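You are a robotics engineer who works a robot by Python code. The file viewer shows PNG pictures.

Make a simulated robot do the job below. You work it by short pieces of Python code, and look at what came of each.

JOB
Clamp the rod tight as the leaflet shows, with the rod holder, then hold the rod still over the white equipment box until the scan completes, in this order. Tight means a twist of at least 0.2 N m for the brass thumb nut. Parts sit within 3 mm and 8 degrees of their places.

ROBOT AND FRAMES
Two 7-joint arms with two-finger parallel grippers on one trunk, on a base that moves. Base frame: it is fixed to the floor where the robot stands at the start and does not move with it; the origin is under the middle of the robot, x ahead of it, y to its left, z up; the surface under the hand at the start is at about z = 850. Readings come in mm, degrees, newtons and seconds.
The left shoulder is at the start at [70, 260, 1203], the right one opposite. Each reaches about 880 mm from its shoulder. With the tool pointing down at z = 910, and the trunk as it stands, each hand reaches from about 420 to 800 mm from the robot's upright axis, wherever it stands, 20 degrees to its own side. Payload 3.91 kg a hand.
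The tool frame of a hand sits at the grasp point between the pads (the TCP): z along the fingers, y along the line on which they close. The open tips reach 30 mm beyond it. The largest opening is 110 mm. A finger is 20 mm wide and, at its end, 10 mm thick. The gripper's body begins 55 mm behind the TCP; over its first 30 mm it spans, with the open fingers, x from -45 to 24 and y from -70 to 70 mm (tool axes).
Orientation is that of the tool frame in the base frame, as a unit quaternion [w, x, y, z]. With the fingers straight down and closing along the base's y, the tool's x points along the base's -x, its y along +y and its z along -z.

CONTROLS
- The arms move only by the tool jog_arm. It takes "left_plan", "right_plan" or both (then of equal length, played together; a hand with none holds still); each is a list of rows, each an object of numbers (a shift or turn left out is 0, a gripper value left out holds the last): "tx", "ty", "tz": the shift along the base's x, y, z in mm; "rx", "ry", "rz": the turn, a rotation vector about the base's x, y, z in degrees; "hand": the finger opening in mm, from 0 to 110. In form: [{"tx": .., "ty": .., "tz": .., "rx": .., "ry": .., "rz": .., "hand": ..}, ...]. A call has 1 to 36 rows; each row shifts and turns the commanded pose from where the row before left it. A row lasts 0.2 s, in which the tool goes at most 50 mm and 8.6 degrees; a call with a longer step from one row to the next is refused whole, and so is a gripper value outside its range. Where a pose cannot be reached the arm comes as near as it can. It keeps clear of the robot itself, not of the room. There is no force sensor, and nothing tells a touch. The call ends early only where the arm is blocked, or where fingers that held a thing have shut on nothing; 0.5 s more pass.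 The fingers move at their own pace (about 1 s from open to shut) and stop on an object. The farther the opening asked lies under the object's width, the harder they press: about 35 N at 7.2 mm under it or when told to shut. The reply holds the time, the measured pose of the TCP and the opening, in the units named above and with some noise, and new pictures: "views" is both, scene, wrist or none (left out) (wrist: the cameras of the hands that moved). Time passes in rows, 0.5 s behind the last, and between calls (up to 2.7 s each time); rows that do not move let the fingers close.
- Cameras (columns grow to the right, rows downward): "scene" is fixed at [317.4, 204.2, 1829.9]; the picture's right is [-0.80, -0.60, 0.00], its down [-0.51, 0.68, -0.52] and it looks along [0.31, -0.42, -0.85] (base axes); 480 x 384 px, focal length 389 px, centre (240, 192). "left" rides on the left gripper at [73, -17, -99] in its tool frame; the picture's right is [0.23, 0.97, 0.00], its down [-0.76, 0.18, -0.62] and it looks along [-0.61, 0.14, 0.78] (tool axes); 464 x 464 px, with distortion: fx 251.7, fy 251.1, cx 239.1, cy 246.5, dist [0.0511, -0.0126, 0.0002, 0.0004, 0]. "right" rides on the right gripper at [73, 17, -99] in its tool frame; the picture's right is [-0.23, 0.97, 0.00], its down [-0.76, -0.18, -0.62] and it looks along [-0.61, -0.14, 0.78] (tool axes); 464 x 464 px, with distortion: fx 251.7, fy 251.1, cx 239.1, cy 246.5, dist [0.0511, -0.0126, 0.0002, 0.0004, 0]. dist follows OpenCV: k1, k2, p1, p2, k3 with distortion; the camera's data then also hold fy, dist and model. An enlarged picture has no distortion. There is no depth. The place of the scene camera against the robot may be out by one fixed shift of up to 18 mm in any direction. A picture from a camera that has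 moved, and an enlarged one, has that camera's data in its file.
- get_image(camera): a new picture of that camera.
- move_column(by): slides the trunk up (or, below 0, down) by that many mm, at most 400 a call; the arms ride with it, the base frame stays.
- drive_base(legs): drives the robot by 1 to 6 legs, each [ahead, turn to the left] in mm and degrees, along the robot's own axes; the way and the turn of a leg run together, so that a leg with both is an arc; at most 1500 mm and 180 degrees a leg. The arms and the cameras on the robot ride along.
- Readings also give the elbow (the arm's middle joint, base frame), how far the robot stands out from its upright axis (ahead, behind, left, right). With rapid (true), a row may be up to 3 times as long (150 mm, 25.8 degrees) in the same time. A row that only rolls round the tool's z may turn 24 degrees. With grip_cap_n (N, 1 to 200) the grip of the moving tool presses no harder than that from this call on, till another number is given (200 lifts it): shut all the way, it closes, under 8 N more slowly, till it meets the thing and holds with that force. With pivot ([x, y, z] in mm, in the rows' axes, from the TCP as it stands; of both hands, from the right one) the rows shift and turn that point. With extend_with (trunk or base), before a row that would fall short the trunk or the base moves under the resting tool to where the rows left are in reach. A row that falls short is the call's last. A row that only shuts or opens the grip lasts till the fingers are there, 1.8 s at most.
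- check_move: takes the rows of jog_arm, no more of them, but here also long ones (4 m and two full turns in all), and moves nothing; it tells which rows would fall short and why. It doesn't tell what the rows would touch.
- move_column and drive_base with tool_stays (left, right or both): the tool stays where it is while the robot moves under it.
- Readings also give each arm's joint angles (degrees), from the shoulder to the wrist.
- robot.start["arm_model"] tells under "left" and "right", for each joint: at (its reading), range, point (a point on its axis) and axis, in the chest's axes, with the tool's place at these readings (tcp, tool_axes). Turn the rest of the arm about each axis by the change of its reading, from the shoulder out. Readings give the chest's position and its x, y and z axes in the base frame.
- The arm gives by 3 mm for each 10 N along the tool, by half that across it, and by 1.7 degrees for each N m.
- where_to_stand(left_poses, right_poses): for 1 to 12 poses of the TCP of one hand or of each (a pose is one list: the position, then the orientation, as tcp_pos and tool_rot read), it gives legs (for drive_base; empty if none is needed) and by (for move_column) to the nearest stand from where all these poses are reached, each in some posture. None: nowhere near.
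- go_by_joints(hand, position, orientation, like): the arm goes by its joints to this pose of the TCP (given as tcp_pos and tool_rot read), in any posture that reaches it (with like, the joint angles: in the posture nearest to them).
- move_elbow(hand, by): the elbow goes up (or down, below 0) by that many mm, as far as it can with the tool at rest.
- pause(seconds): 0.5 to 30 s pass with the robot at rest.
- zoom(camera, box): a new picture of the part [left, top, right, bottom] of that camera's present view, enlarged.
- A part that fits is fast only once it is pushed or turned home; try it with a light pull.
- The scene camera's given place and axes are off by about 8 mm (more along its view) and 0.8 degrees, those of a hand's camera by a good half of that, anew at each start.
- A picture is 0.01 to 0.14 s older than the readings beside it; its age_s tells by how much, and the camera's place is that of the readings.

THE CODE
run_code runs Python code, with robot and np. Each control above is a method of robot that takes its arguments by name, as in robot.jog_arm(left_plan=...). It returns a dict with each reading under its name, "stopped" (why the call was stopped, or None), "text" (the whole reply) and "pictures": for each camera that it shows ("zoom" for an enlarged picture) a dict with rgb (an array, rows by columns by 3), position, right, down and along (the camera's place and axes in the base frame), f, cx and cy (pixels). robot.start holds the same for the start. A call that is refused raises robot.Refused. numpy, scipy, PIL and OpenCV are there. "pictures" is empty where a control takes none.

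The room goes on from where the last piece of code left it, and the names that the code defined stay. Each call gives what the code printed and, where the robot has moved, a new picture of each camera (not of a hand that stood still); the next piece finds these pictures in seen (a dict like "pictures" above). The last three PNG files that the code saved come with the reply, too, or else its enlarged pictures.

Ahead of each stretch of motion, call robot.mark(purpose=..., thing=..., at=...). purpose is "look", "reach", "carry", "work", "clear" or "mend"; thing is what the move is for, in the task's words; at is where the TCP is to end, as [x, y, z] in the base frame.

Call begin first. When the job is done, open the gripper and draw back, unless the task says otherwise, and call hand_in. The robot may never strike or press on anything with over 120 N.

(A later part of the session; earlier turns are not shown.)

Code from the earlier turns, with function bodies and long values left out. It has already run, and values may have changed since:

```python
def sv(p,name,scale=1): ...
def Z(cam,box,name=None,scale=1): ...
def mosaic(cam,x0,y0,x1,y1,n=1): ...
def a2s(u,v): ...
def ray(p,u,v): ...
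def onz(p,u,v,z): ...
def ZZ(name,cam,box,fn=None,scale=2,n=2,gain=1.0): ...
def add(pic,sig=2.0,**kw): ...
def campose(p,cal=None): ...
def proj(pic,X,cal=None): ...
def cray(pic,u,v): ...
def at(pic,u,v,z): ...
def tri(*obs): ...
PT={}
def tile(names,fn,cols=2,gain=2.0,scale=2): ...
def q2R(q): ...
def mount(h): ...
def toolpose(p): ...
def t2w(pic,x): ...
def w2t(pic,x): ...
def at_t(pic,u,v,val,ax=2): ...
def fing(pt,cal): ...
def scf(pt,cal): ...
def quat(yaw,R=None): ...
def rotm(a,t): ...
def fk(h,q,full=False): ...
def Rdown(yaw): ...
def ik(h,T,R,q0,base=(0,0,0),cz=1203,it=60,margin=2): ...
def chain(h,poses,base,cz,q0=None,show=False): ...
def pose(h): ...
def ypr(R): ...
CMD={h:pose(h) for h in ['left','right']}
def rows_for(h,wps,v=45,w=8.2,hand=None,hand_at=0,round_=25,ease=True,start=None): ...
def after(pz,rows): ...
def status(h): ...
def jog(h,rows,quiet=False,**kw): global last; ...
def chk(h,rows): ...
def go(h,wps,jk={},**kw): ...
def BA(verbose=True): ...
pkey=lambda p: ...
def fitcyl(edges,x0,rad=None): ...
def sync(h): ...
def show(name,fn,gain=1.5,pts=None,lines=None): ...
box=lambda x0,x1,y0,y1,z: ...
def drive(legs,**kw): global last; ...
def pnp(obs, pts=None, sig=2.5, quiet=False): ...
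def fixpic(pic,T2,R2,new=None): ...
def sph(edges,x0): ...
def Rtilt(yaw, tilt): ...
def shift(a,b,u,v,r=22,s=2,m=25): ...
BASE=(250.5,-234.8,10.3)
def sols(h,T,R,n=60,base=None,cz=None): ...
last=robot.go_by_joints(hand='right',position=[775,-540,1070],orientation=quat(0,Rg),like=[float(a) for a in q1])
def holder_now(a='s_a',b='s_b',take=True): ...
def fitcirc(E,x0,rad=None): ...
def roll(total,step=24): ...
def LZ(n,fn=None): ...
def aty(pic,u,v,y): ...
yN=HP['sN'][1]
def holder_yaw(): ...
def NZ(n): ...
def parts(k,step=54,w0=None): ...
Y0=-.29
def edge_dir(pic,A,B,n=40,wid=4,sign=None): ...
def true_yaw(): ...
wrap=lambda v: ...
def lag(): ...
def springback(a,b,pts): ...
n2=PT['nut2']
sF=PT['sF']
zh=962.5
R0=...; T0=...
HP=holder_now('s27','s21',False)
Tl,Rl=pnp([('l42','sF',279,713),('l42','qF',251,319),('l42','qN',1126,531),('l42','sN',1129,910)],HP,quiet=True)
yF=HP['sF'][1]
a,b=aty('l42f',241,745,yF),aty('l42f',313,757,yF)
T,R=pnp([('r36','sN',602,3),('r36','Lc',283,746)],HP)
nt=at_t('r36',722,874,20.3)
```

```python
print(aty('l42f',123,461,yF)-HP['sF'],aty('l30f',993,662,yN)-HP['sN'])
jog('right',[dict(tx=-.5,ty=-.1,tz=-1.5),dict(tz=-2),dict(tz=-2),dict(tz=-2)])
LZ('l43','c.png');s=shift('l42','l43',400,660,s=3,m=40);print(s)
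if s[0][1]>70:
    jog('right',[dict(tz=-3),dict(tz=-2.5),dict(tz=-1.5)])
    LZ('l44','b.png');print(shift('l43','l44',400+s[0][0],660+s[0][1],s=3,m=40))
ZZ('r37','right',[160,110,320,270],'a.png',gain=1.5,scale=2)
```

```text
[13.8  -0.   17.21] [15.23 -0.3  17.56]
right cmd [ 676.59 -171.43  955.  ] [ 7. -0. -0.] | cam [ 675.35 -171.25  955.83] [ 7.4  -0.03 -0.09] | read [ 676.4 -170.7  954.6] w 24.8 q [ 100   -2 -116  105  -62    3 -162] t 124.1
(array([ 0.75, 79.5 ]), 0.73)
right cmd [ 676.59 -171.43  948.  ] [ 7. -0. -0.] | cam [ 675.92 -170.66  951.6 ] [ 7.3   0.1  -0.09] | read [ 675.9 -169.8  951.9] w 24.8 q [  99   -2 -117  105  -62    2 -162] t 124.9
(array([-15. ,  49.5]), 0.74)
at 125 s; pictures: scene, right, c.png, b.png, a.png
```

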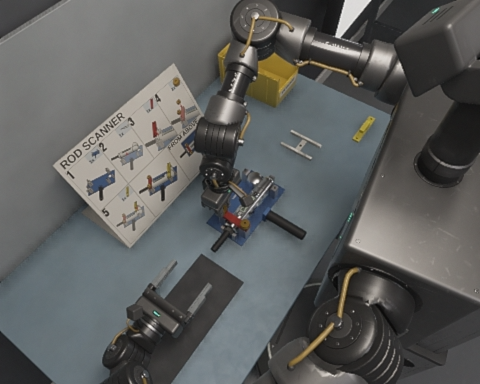

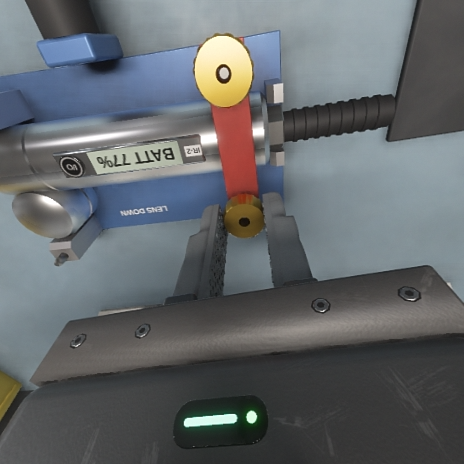

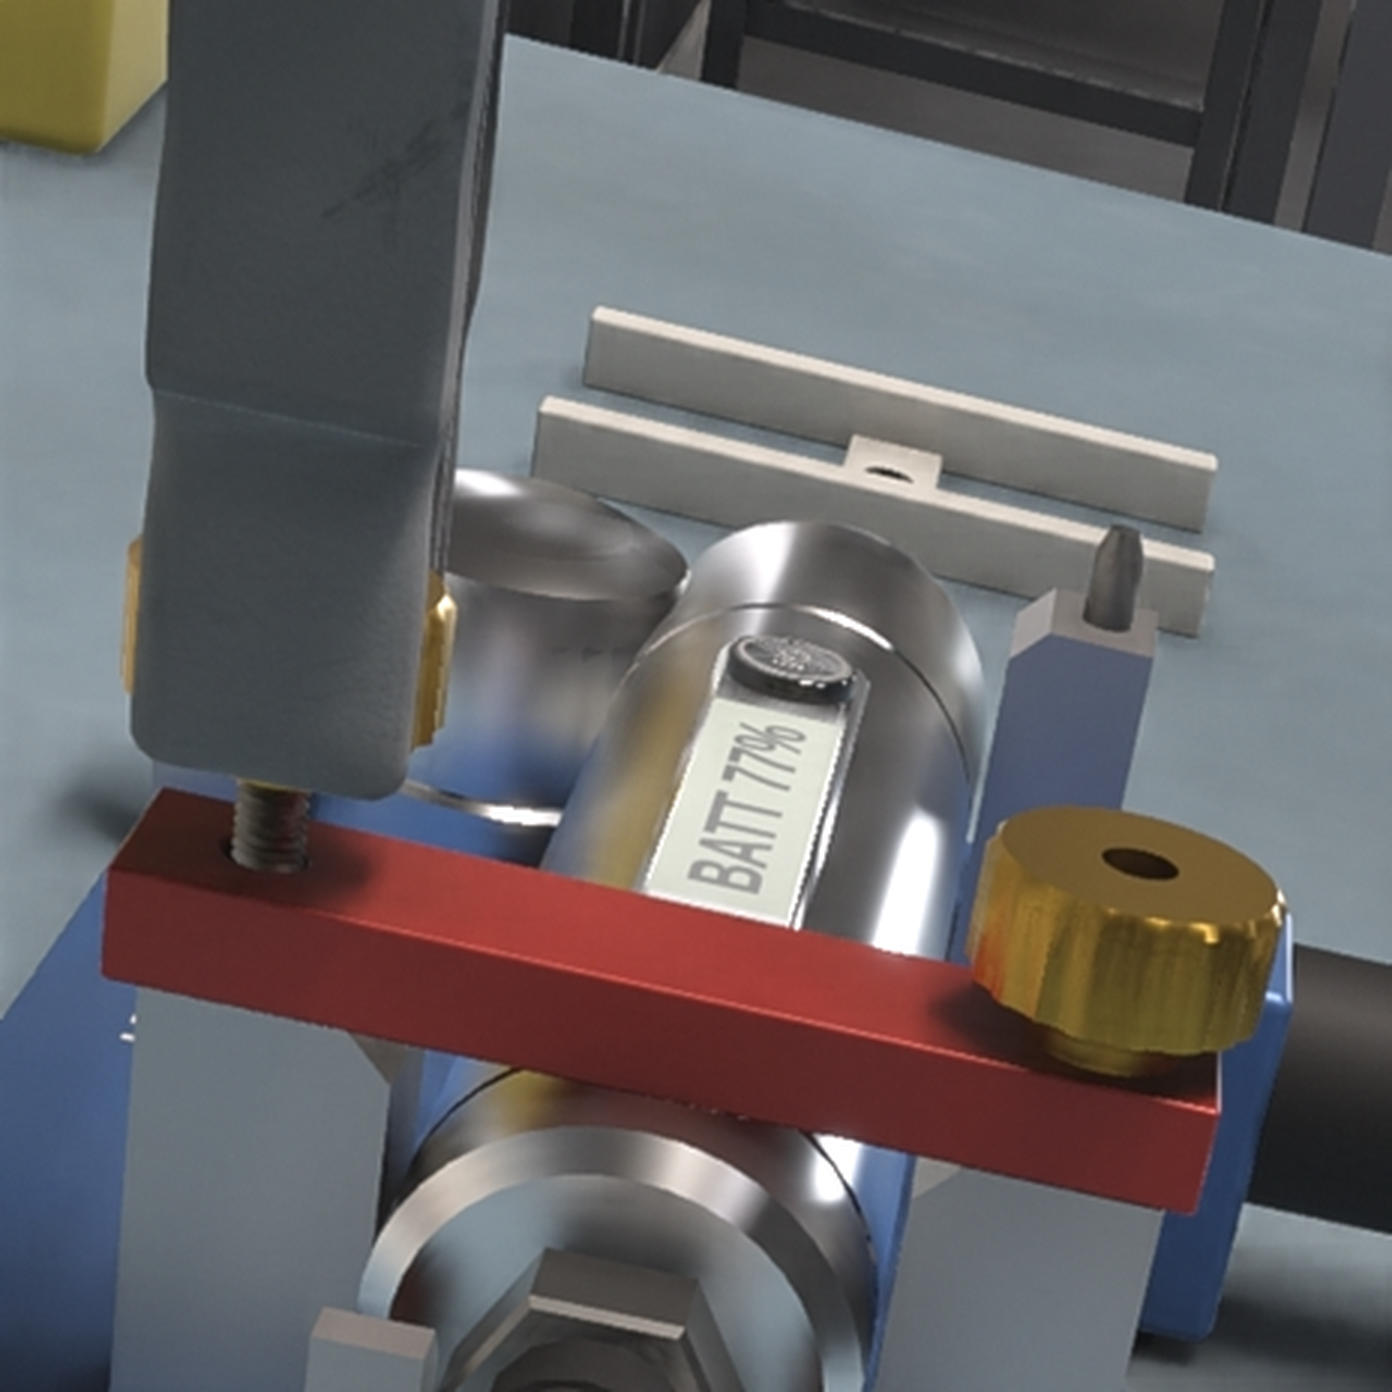

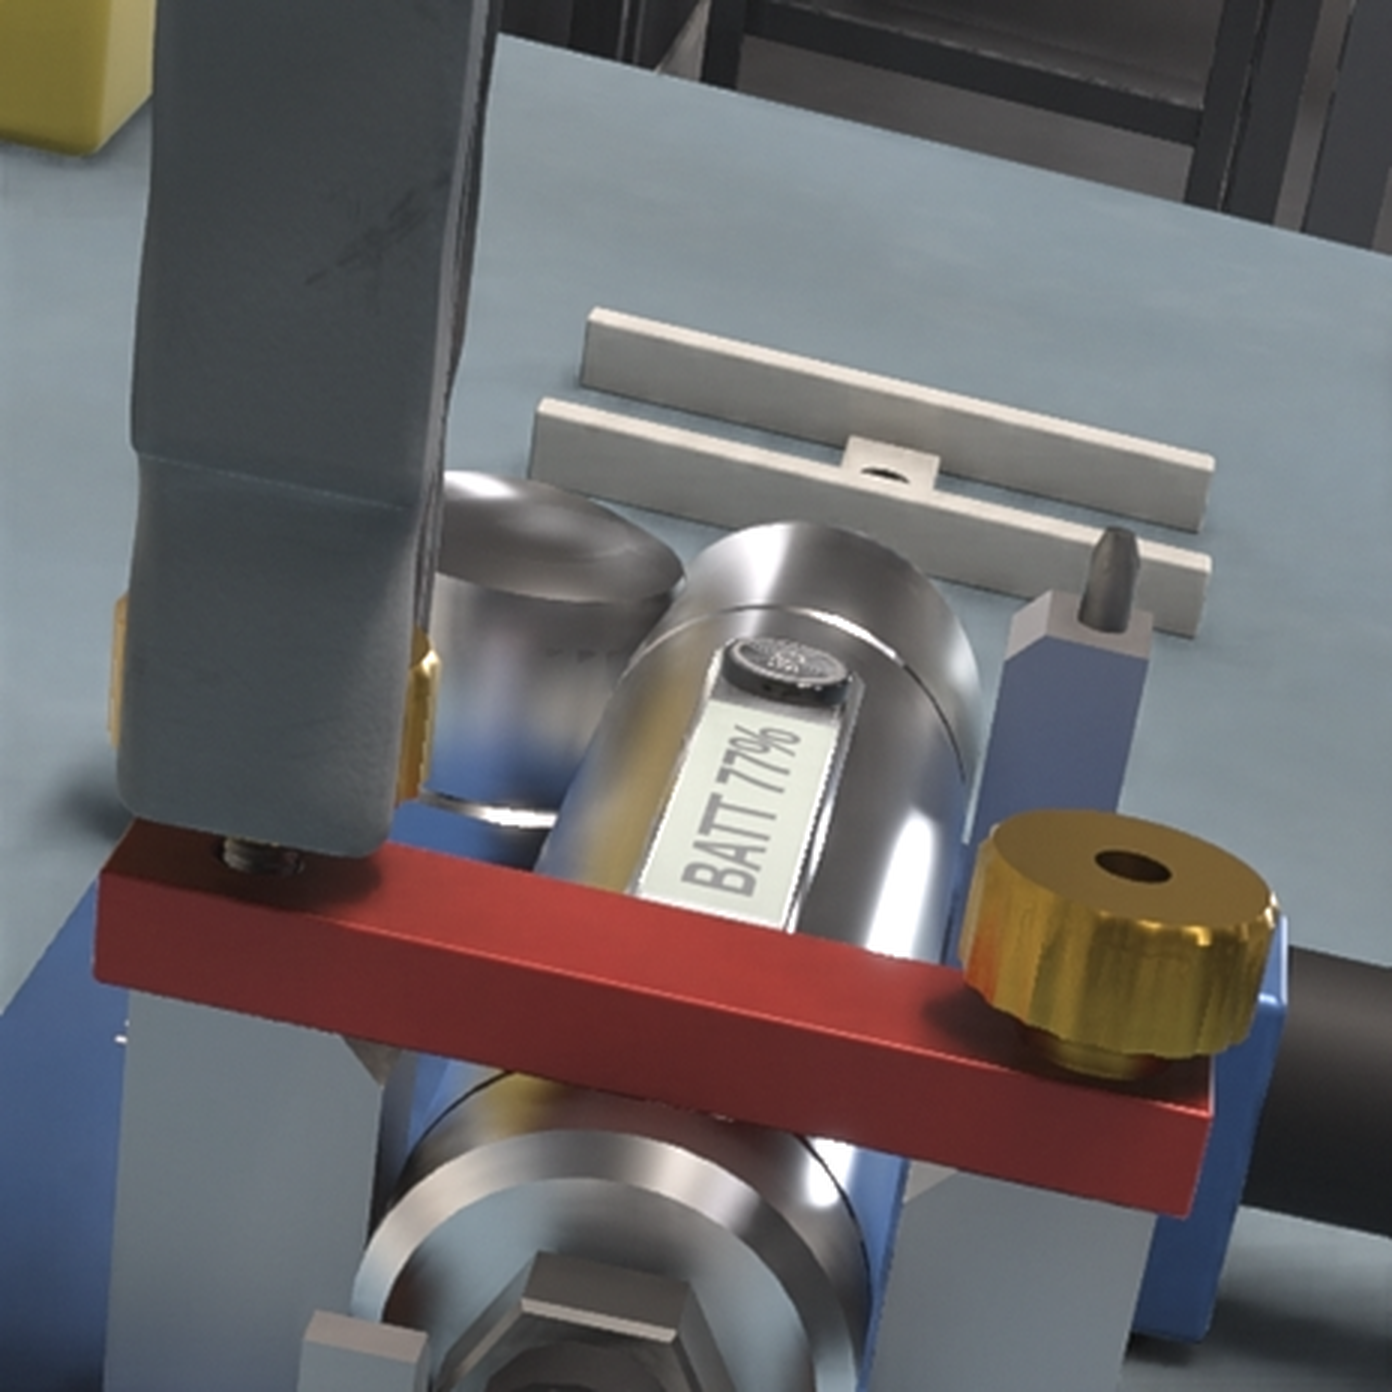

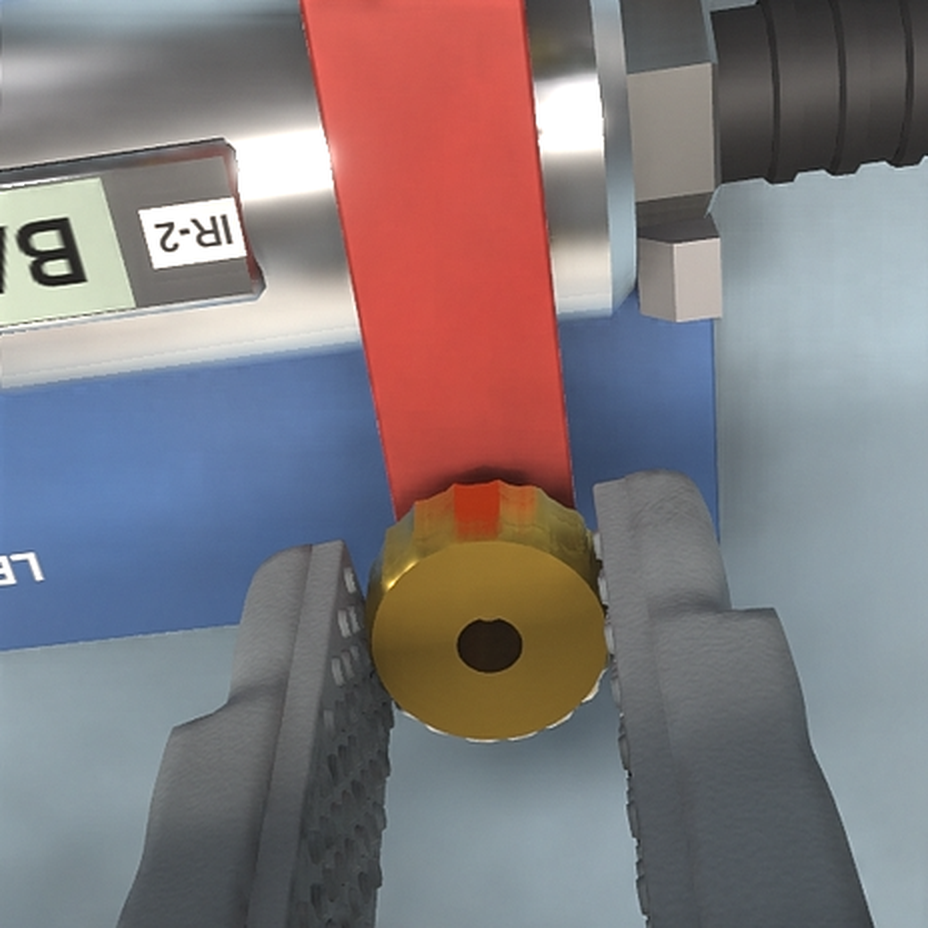

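```python
robot.mark(purpose='work',thing='brass thumb nut',at=[677.5,-171,945])
jog('right',[dict(rz=-8.)]+roll(-316,18))
ZZ('r38','right',[160,110,320,270],'a.png',gain=1.5,scale=2);LZ('l45','b.png');print(holder_yaw(),lag())
```

```text
right cmd [ 676.59 -171.43  948.  ] [43. -0. -0.] | cam [ 676.58 -171.03  948.27] [42.86 -0.18  0.1 ] | read [ 676.8 -170.2  950.1] w 23.4 q [  93    0 -108  103  -72   -1  159] t 129.2
(np.float64(-0.34), array([0.09, 0.07])) -0.16256079271566648
at 129 s; pictures: scene, right, a.png, b.png
```

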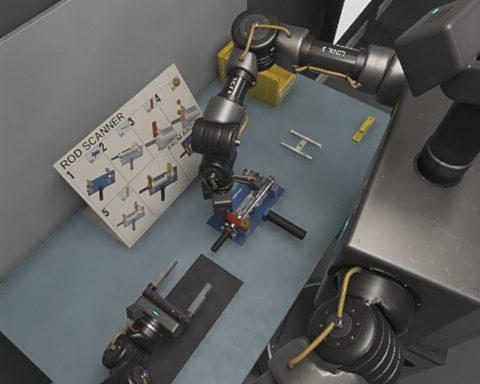

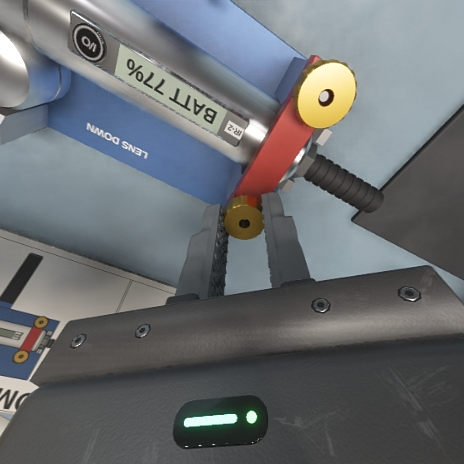

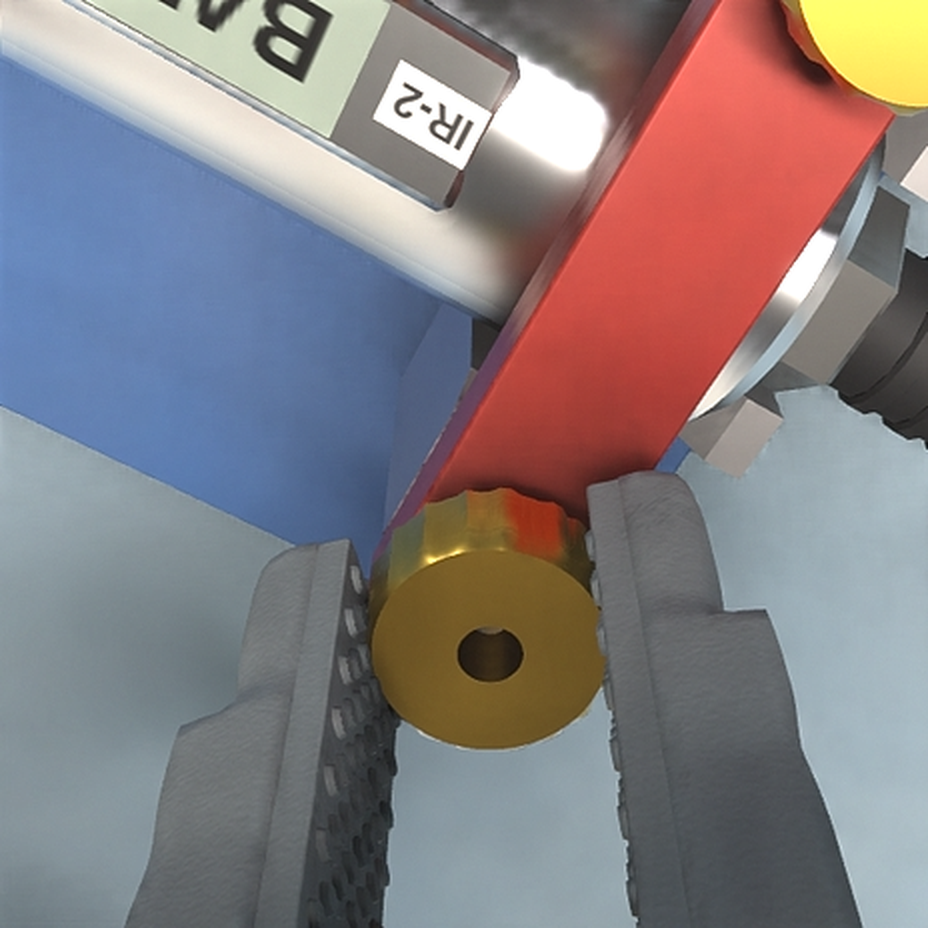

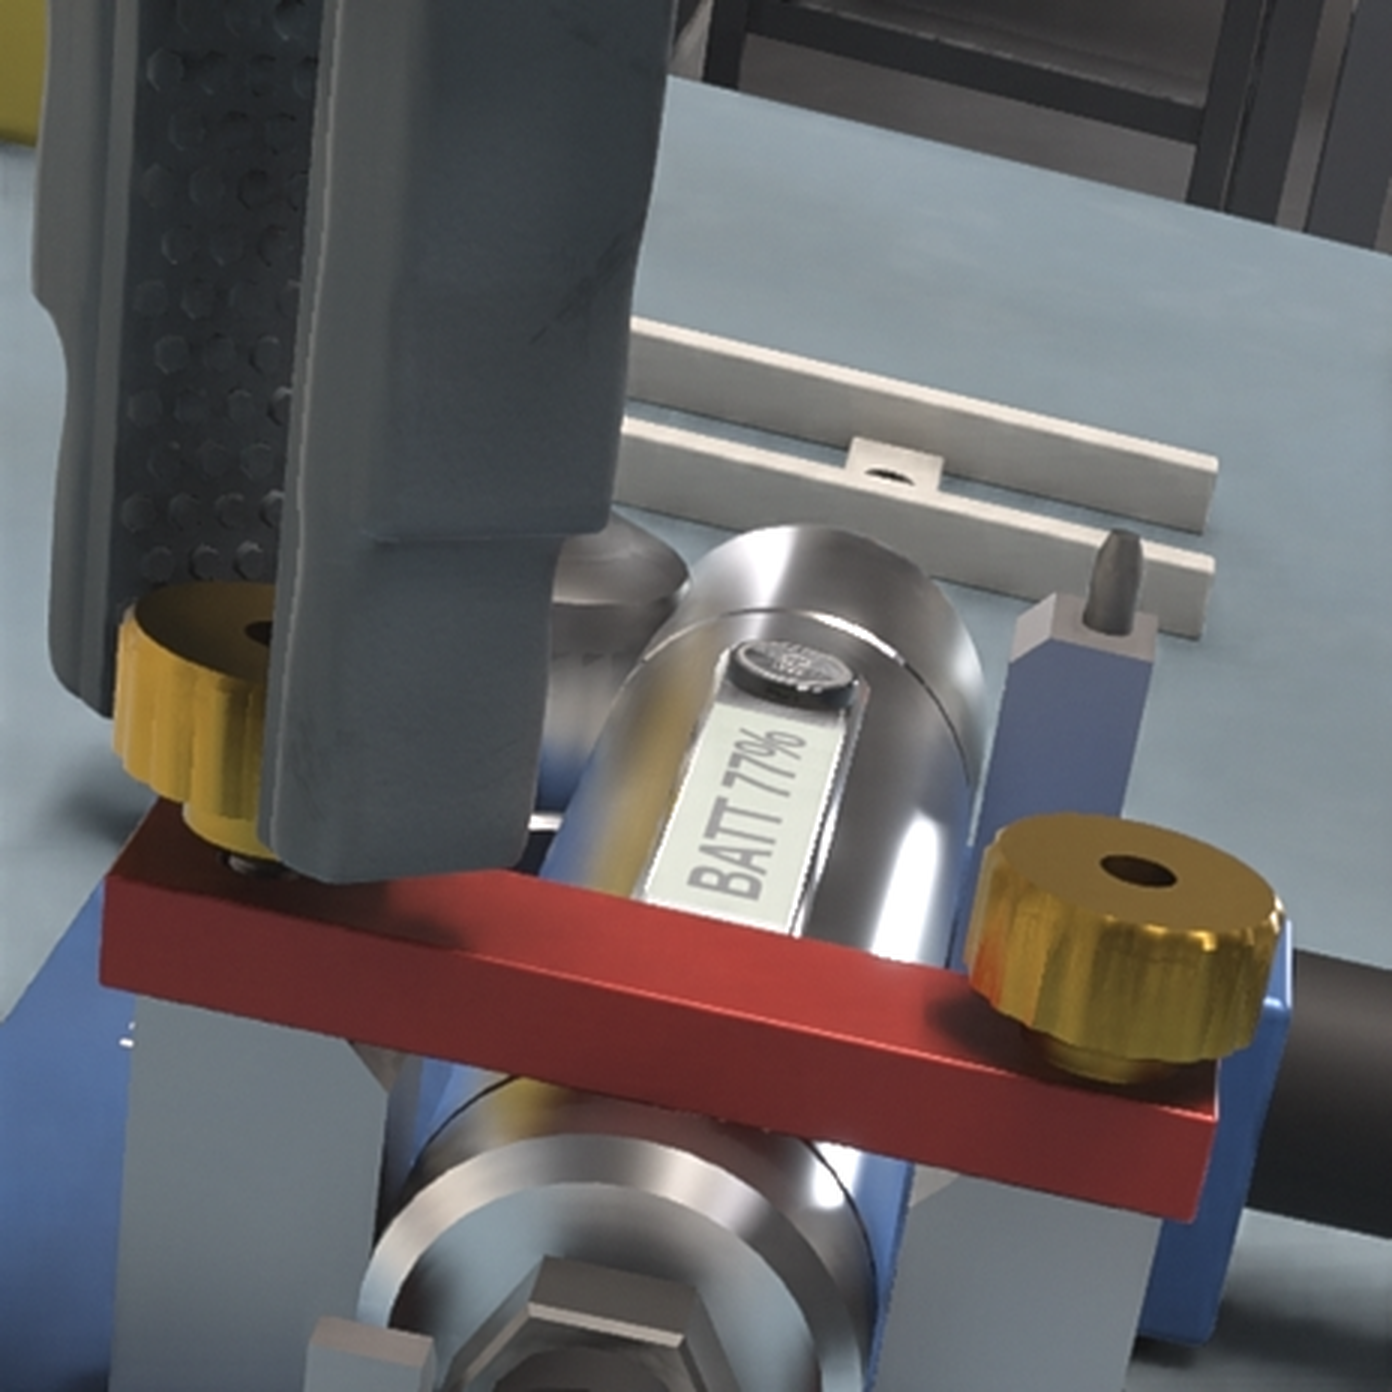

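```python
prev='l45';uv=np.array([170,660.]);names=[]
for i,(dz,cap) in enumerate([(0,10),(-.9,10),(-.9,8)]):
    jog('right',[dict(hand=33),dict(tx=.4 if i==0 else 0,tz=dz,rz=8)]+roll(316),quiet=True)
    jog('right',[dict(hand=0)]+roll(-324,21),grip_cap_n=cap)
    n='l46_%d'%i;LZ(n,'b.png');a=shift(prev,n,*uv,r=14,s=3)[0];b=shift(prev,n,150,960,r=18,s=3)[0];uv+=a;prev=n
    y=holder_yaw();print('down mm',(a-b)[1]/11,y,lag());NZ('n%d'%i);names.append('n%d'%i)
    if (a-b)[1]<6 or abs(y[0]-Y0)>.6: break
tile(names,'a.png',cols=len(names),gain=1.6,scale=1)
```

```text
right cmd [ 676.99 -171.43  948.  ] [43. -0. -0.] | cam [ 677.85 -171.11  947.63] [43.05 -0.18 -0.13] | read [ 676.7 -170.8  947.7] w 23.7 q [  91    1 -107  102  -73   -2  158] t 138.1
down mm 0.9545454545454546 (np.float64(-0.45), array([0.61, 0.3 ])) 0.058494100024134354
right cmd [ 676.99 -171.43  947.1 ] [43. -0. -0.] | cam [ 675.38 -171.7   946.52] [42.97 -0.06 -0.23] | read [ 677.  -171.3  946.4] w 24.0 q [  93    0 -110  103  -70   -2  159] t 146.9
down mm 1.0227272727272727 (np.float64(-0.5), array([0.7 , 0.37])) -0.10821853137177584
right cmd [ 676.99 -171.43  946.2 ] [43. -0. -0.] | cam [ 675.5  -171.38  944.06] [42.71 -0.12 -0.2 ] | read [ 676.9 -170.4  944.6] w 23.8 q [  93    0 -110  103  -71   -2  159] t 155.5
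down mm 1.0227272727272727 (np.float64(-0.45), array([0.78, 0.27])) -0.28910187602666326
at 156 s; pictures: scene, right, b.png, a.png
```

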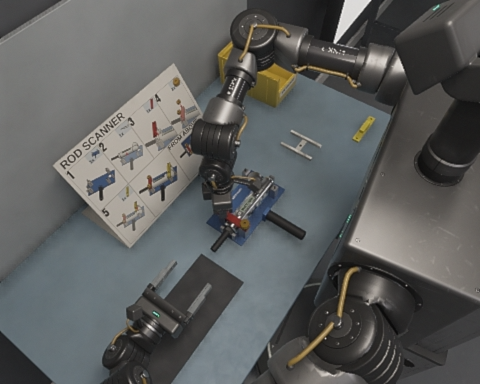

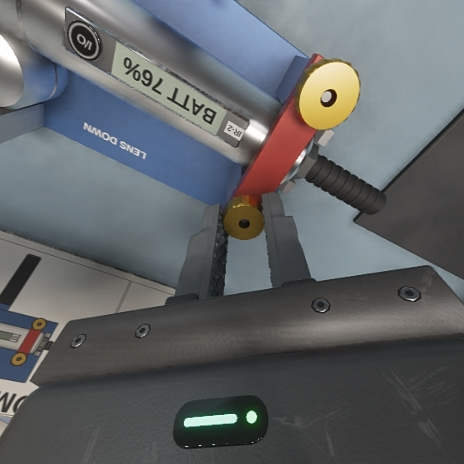

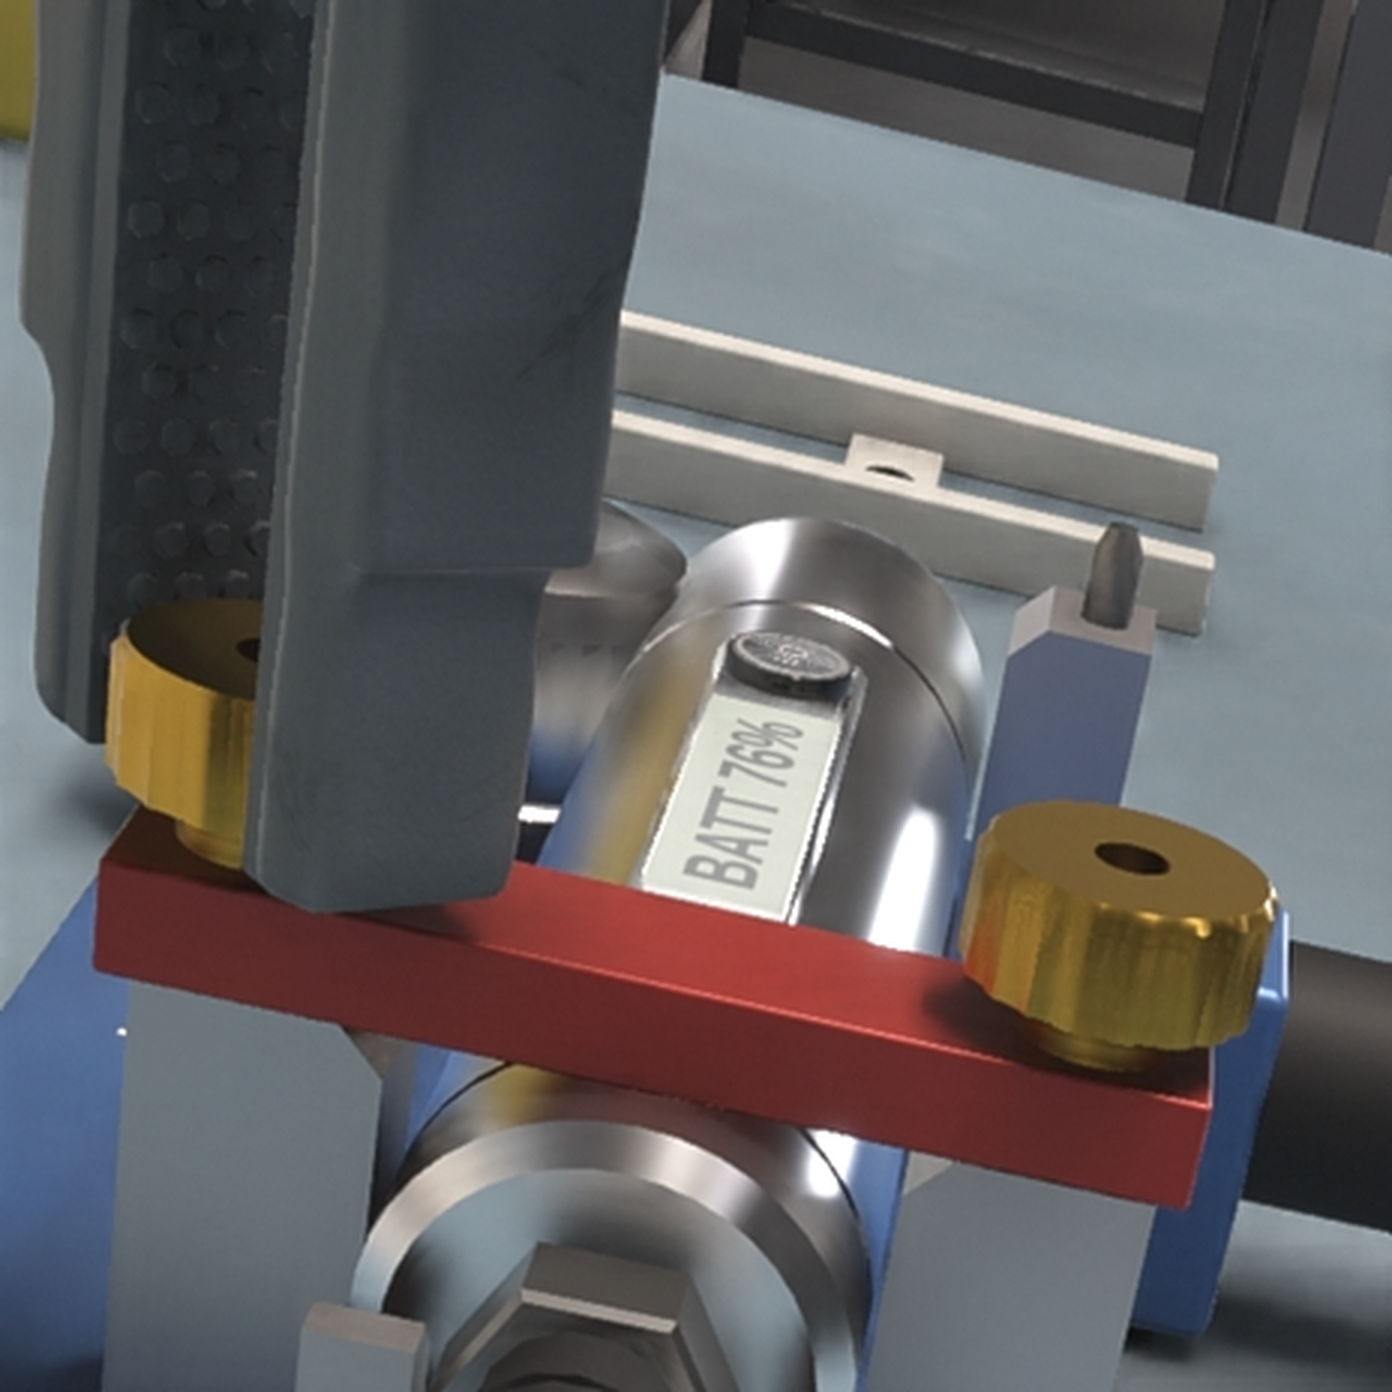

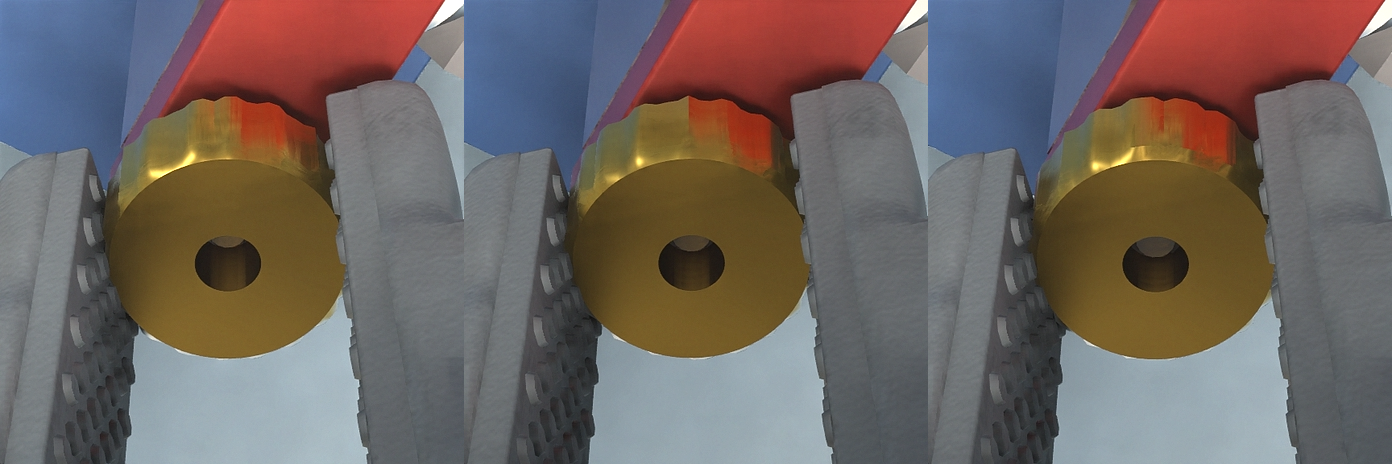

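```python
Y0=-.47
jog('right',[dict(hand=33),dict(tz=-.3,rz=8)]+roll(300),quiet=True)
jog('right',[dict(hand=0)]+roll(-144,18));names=['m0'];NZ('m0');print(lag(),holder_yaw())
w0=last['right_gripper_width']
for i in range(2):
    jog('right',roll(-20,10),quiet=True);n='m%d'%(i+1);NZ(n);names.append(n);y=holder_yaw();print(y,last['right_gripper_width'],lag())
    if abs(y[0]-Y0)>.6 or last['right_gripper_width']>24.3:break
tile(names,'a.png',cols=len(names),gain=1.6,scale=1)
```

```text
right cmd [ 676.99 -171.43  945.9 ] [-153.    0.    0.] | cam [ 677.49 -170.39  946.15] [-152.97    0.06    0.13] | read [ 677.1 -170.4  945. ] w 24.1 q [  94    0 -112  103  -68    0   -4] t 162.5
0.052530976312382904 (np.float64(-0.5), array([0.94, 0.24]))
(np.float64(-0.5), array([0.94, 0.24])) 24.5 0.03851103217691332
at 163 s; pictures: scene, right, a.png
```

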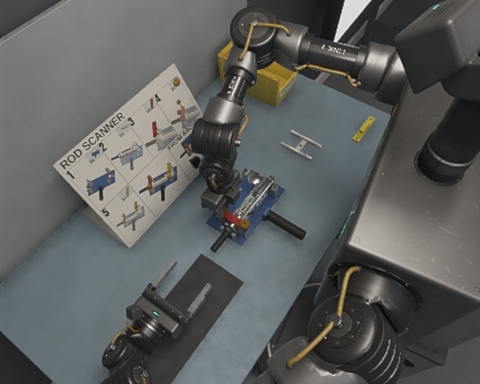

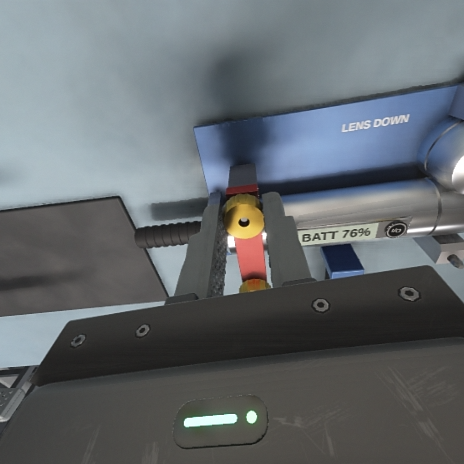

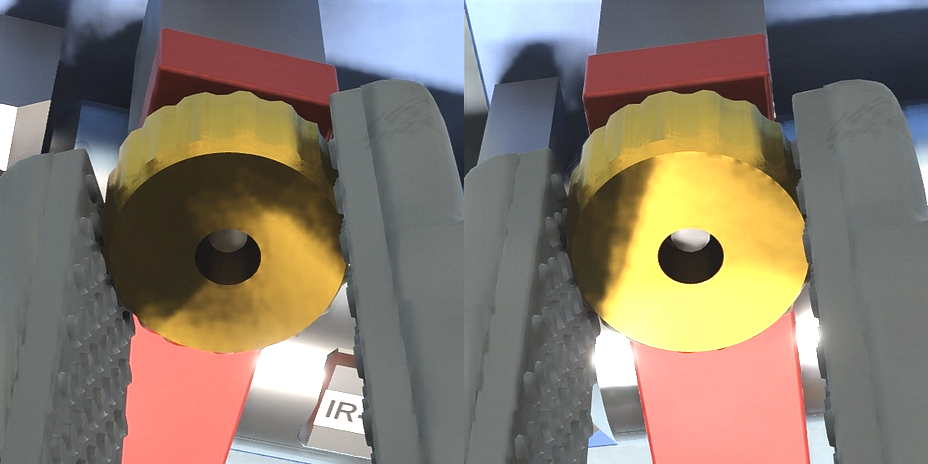

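```python
names=[];l=0
for i in range(9):
    st=12 if l<.25 else 6 if l<.5 else 4
    jog('right',[dict(rz=-st/2),dict(rz=-st/2)],grip_cap_n=200,quiet=True);n='m%d'%(i+1);NZ(n);names.append(n);y=holder_yaw();l=lag();print(st,y,last['right_gripper_width'],round(l,2))
    if abs(y[0]-Y0)>.6 or l>.72:break
while len(names)%3: names.append(names[-1])
tile(names,'a.png',cols=3,gain=1.4,scale=1)
ZZ('t0','right',[90,30,390,330])
```

```text
12 (np.float64(-0.5), array([0.94, 0.24])) 23.3 0.29
6 (np.float64(-0.5), array([0.94, 0.24])) 23.3 0.29
6 (np.float64(-0.52), array([0.94, 0.24])) 23.3 0.43
6 (np.float64(-6.51), array([0.94, 0.24])) 23.3 0.57
at 166 s; pictures: scene, right, a.png
```

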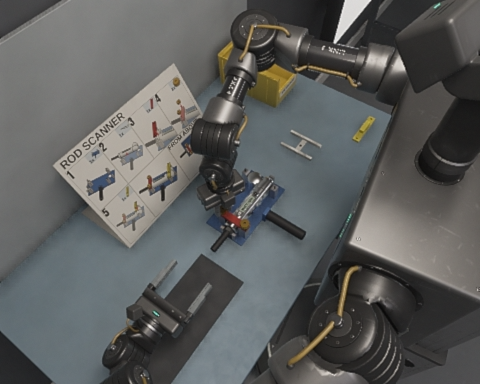

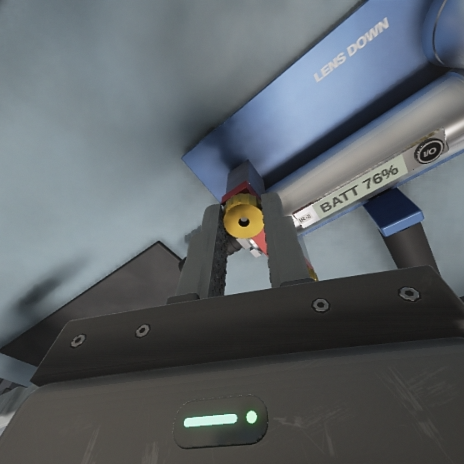

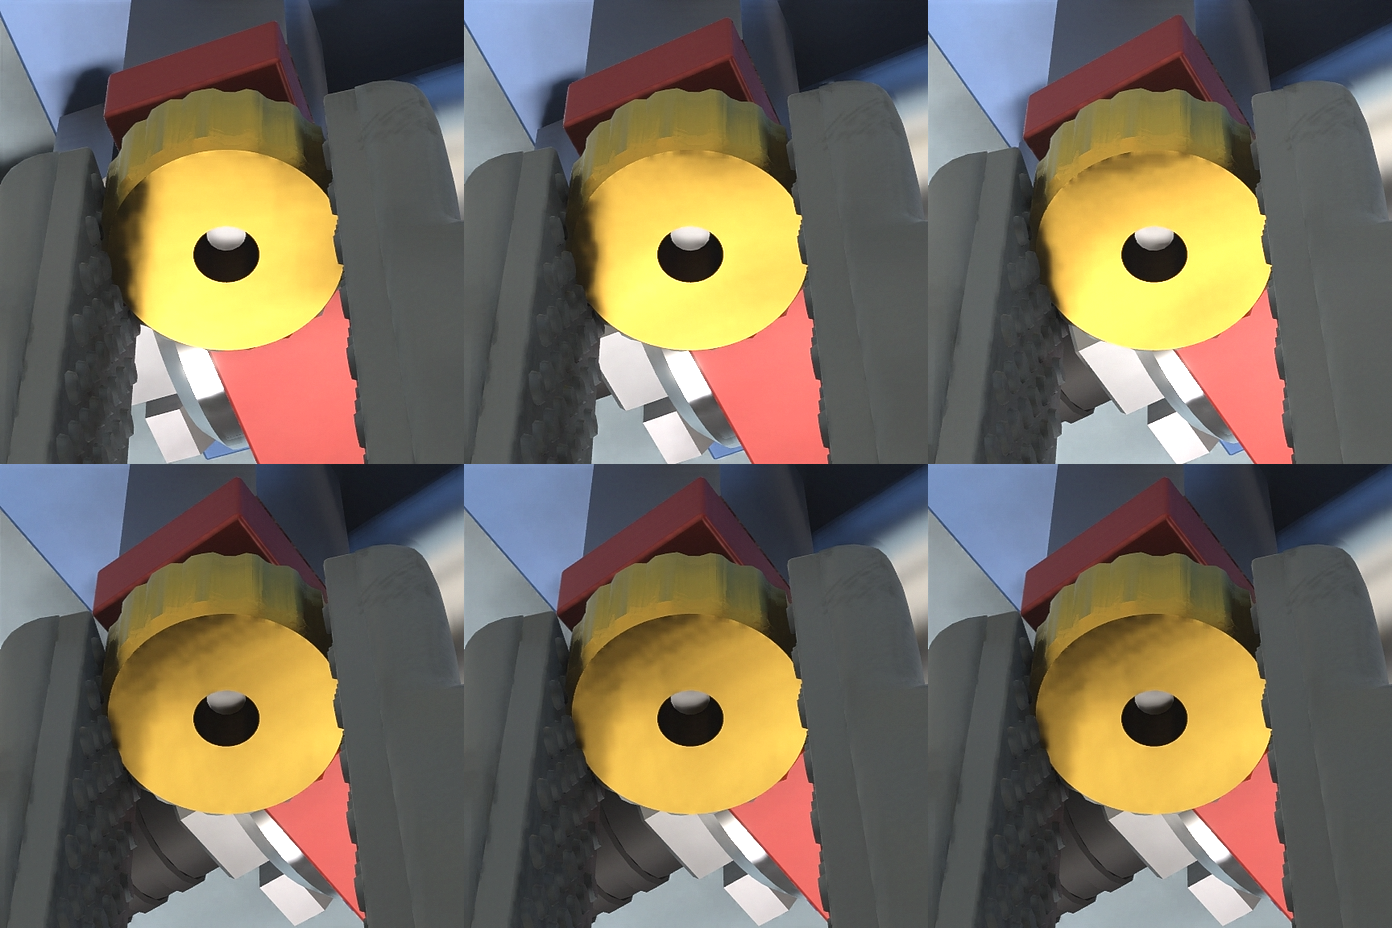

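```python
names=[]
for i in range(3):
    jog('right',[dict(rz=-2.5),dict(rz=-2.5)],quiet=True);n='m%d'%(i+1);NZ(n);names.append(n);y=holder_yaw();l=lag();print(y[1],last['right_gripper_width'],round(l,2))
    if np.linalg.norm(y[1]-[.94,.24])>.8 or l>.78:break
tile(names,'a.png',cols=len(names),gain=1.4,scale=1)
ZZ('t0','right',[90,30,390,330])
```

```text
[0.94 0.24] 23.1 0.72
[0.94 0.24] 23.1 0.78
at 168 s; pictures: scene, right, a.png
```

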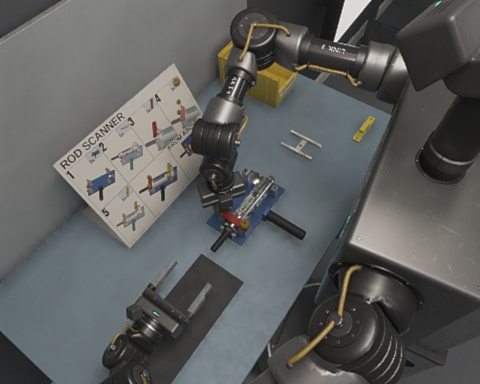

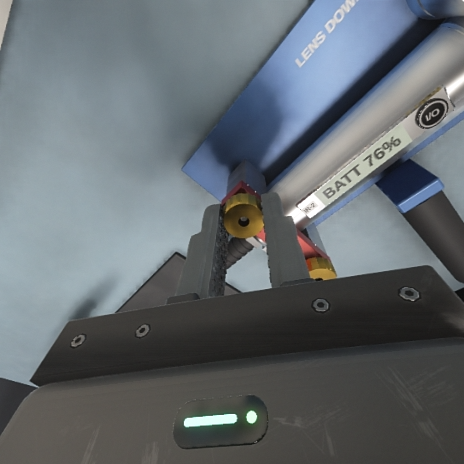

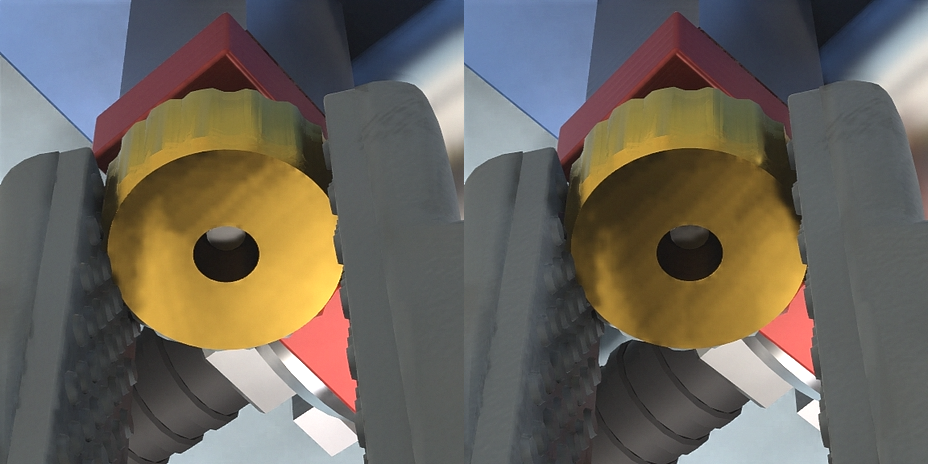

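```python
robot.mark(purpose='clear',thing='brass thumb nut',at=[677,-173,990])
jog('right',[dict(hand=38)]);print('lag free',lag())
ZZ('t1','right',[90,30,390,330])
print('springback',springback('t0','t1',[HP['plFT'],HP['sN'],HP['bNH'],HP['bFT'],PT['matFH'],HP['Lc']]))
yc=(PT['y1']+PT['y2'])/2;d=PT['y2']-PT['y1'];yy=np.degrees(np.arctan2(d[1],d[0]));print(yc,yy)
print('block top',tri(('l31',830,36),('s4',790,277),('r6',375,288)))
T0,R0=CMD['right']
rows=rows_for('right',[(T0+[0,-3,42],R0),([560,-640,985],98),([yc[0],yc[1],955],yy),([yc[0],yc[1],915],yy)],v=44,round_=14)
print(len(rows),chk('right',rows))
q=np.array(last['right_joint angles'],float);pz=CMD['right']
for i,r_ in enumerate(rows):
    pz=after(pz,[r_]);q,e=ik('right',*pz,q,BASE,1279)
    if i%2==0 or i==len(rows)-1: print(pz[0],q.round(),round(e,1),fk('right',q,True)[2][3].round())
```

```text
right cmd [ 676.99 -171.43  945.9 ] [147.   0.  -0.] | cam [ 676.96 -170.77  945.63] [147.08  -0.2   -0.09] | read [ 676.4 -170.3  944.6] w 38.2 q [  92    0 -110  102  -70   -2   54] t 168.5
lag free 0.09869350253676146
springback (2, np.float64(-0.5832267556163867))
[ 522.06 -709.41  856.78] 90.20520254304732
block top (array([ 523.4 , -685.96,  869.87]), [2.12, 1.11, 1.13])
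CHECK right hand would fall short: row 8, 9, 10, 11, 12, 13, 14 (row 8: joint 3, 4 at its end (1 is at the shoulder); short by 39.0 mm and 4.0 degrees; another posture of the arm reaches the last pose; with extend_with the robot looks for a place from which the rows are in reach)
16 False
[ 676.88 -173.36  966.96] [  96.    1. -108.  105.  -72.    1.   56.] 0.0 [ 448. -238.   28.]
[ 660.98 -238.13  987.5 ] [  98.   10. -106.  120.  -74.   -1.   68.] 0.0 [ 445. -297.   42.]
[ 639.96 -321.77  986.98] [  98.   21. -108.  134.  -74.   -5.   80.] 0.0 [ 431. -370.   41.]
[ 618.95 -405.4   986.46] [ 118.   21. -145.  142.  -41.  -11.   80.] 7.7 [ 399. -377.  148.]
[ 597.93 -489.03  985.94] [ 117.   43. -145.  142.  -51.   -7.   71.] 30.1 [ 338. -506.  109.]
[ 576.92 -572.67  985.42] [ 123.   70. -145.  142.  -65.   -5.   60.] 32.6 [ 208. -609.   59.]
[ 552.3  -653.67  978.77] [ 87.  95. -98. 142. -82.  -6.  50.] 16.2 [  64. -640.   -4.]
[ 522.34 -708.91  936.16] [ 42. 105. -79. 137. -56. -17.  38.] 0.0 [  28. -633.   55.]
[ 522.06 -709.41  915.  ] [ 41. 103. -83. 135. -52. -20.  36.] 0.0 [  37. -636.   44.]
at 169 s; pictures: scene, right, 623_zoom.png, 624_zoom.png
```

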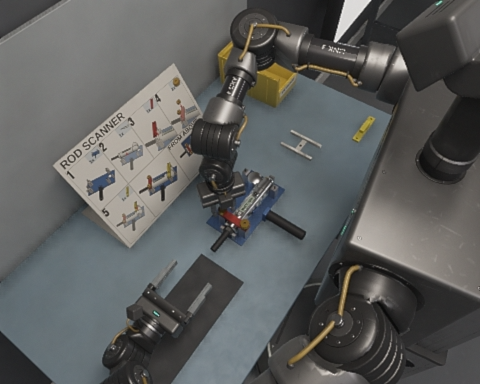

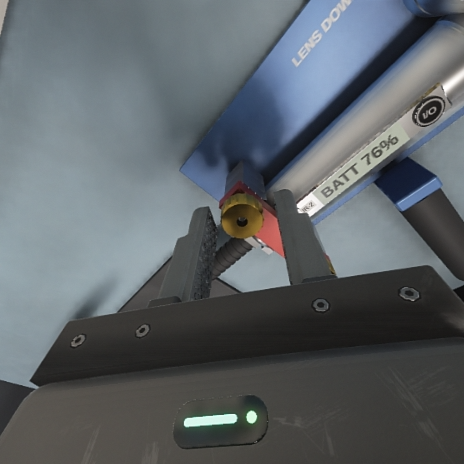

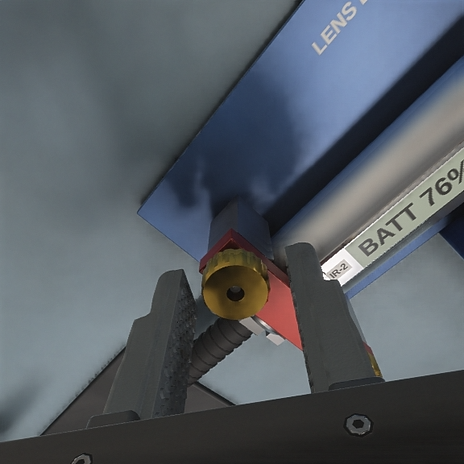

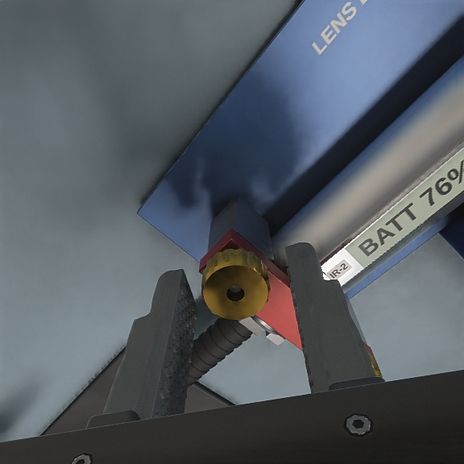

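```python
rows=rows_for('right',[(T0+[0,-3,40],R0),([700,-440,978],122),([655,-620,952],102),([yc[0]+22,yc[1]+6,930],yy),([yc[0],yc[1],915],yy)],v=44,round_=14)
ok=chk('right',rows);print(len(rows),ok)
q=np.array(last['right_joint angles'],float);pz=CMD['right']
for i,r_ in enumerate(rows):
    pz=after(pz,[r_]);q,e=ik('right',*pz,q,BASE,1279)
    if i%2==0 or i==len(rows)-1: print(pz[0],q.round(),round(e,1))
if ok and chk('right',rows+[dict(tz=-28)]):
    robot.mark(purpose='reach',thing='yellow bar',at=[float(yc[0]),float(yc[1]),889])
    jog('right',rows)
    ZZ('r39','right',[110,60,370,320],'a.png',gain=1.2,scale=3)
    ZZ('l47','left',[225,95,305,175],'b.png',gain=1.3)
    ZZ('s28','scene',[200,190,280,254],'c.png',gain=1.6);ZZ('s29','scene',[220,145,300,209])
```

```text
17 True
[ 677.03 -173.46  965.99] [  96.    1. -108.  105.  -72.    1.   56.] 0.0
[ 682.45 -237.48  984.02] [  98.   11. -107.  115.  -73.    0.   63.] 0.0
[ 689.59 -319.89  981.57] [  98.   24. -109.  124.  -73.   -3.   66.] 0.0
[ 696.73 -402.29  979.12] [  99.   37. -111.  128.  -73.   -4.   64.] 0.0
[ 689.22 -483.11  971.77] [  99.   51. -114.  131.  -73.   -7.   61.] 0.0
[ 669.35 -562.61  960.29] [ 100.   66. -117.  132.  -74.   -9.   56.] 0.0
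[ 636.67 -633.55  948.39] [ 100.   81. -119.  132.  -75.  -11.   50.] 0.0
[ 571.51 -682.77  935.43] [ 100.   96. -120.  135.  -76.  -15.   45.] 0.0
[ 522.06 -709.41  915.  ] [  98.  106. -123.  135.  -73.  -19.   37.] 0.0
right cmd [ 522.06 -709.41  915.  ] [90.21 -0.   -0.  ] | cam [ 519.6  -710.26  914.46] [90.42  0.06  0.09] | read [ 520.  -709.6  914.7] w 38.2 q [  87  105 -116  135  -68  -20   36] t 172.5
at 173 s; pictures: scene, right, a.png, b.png, c.png
```

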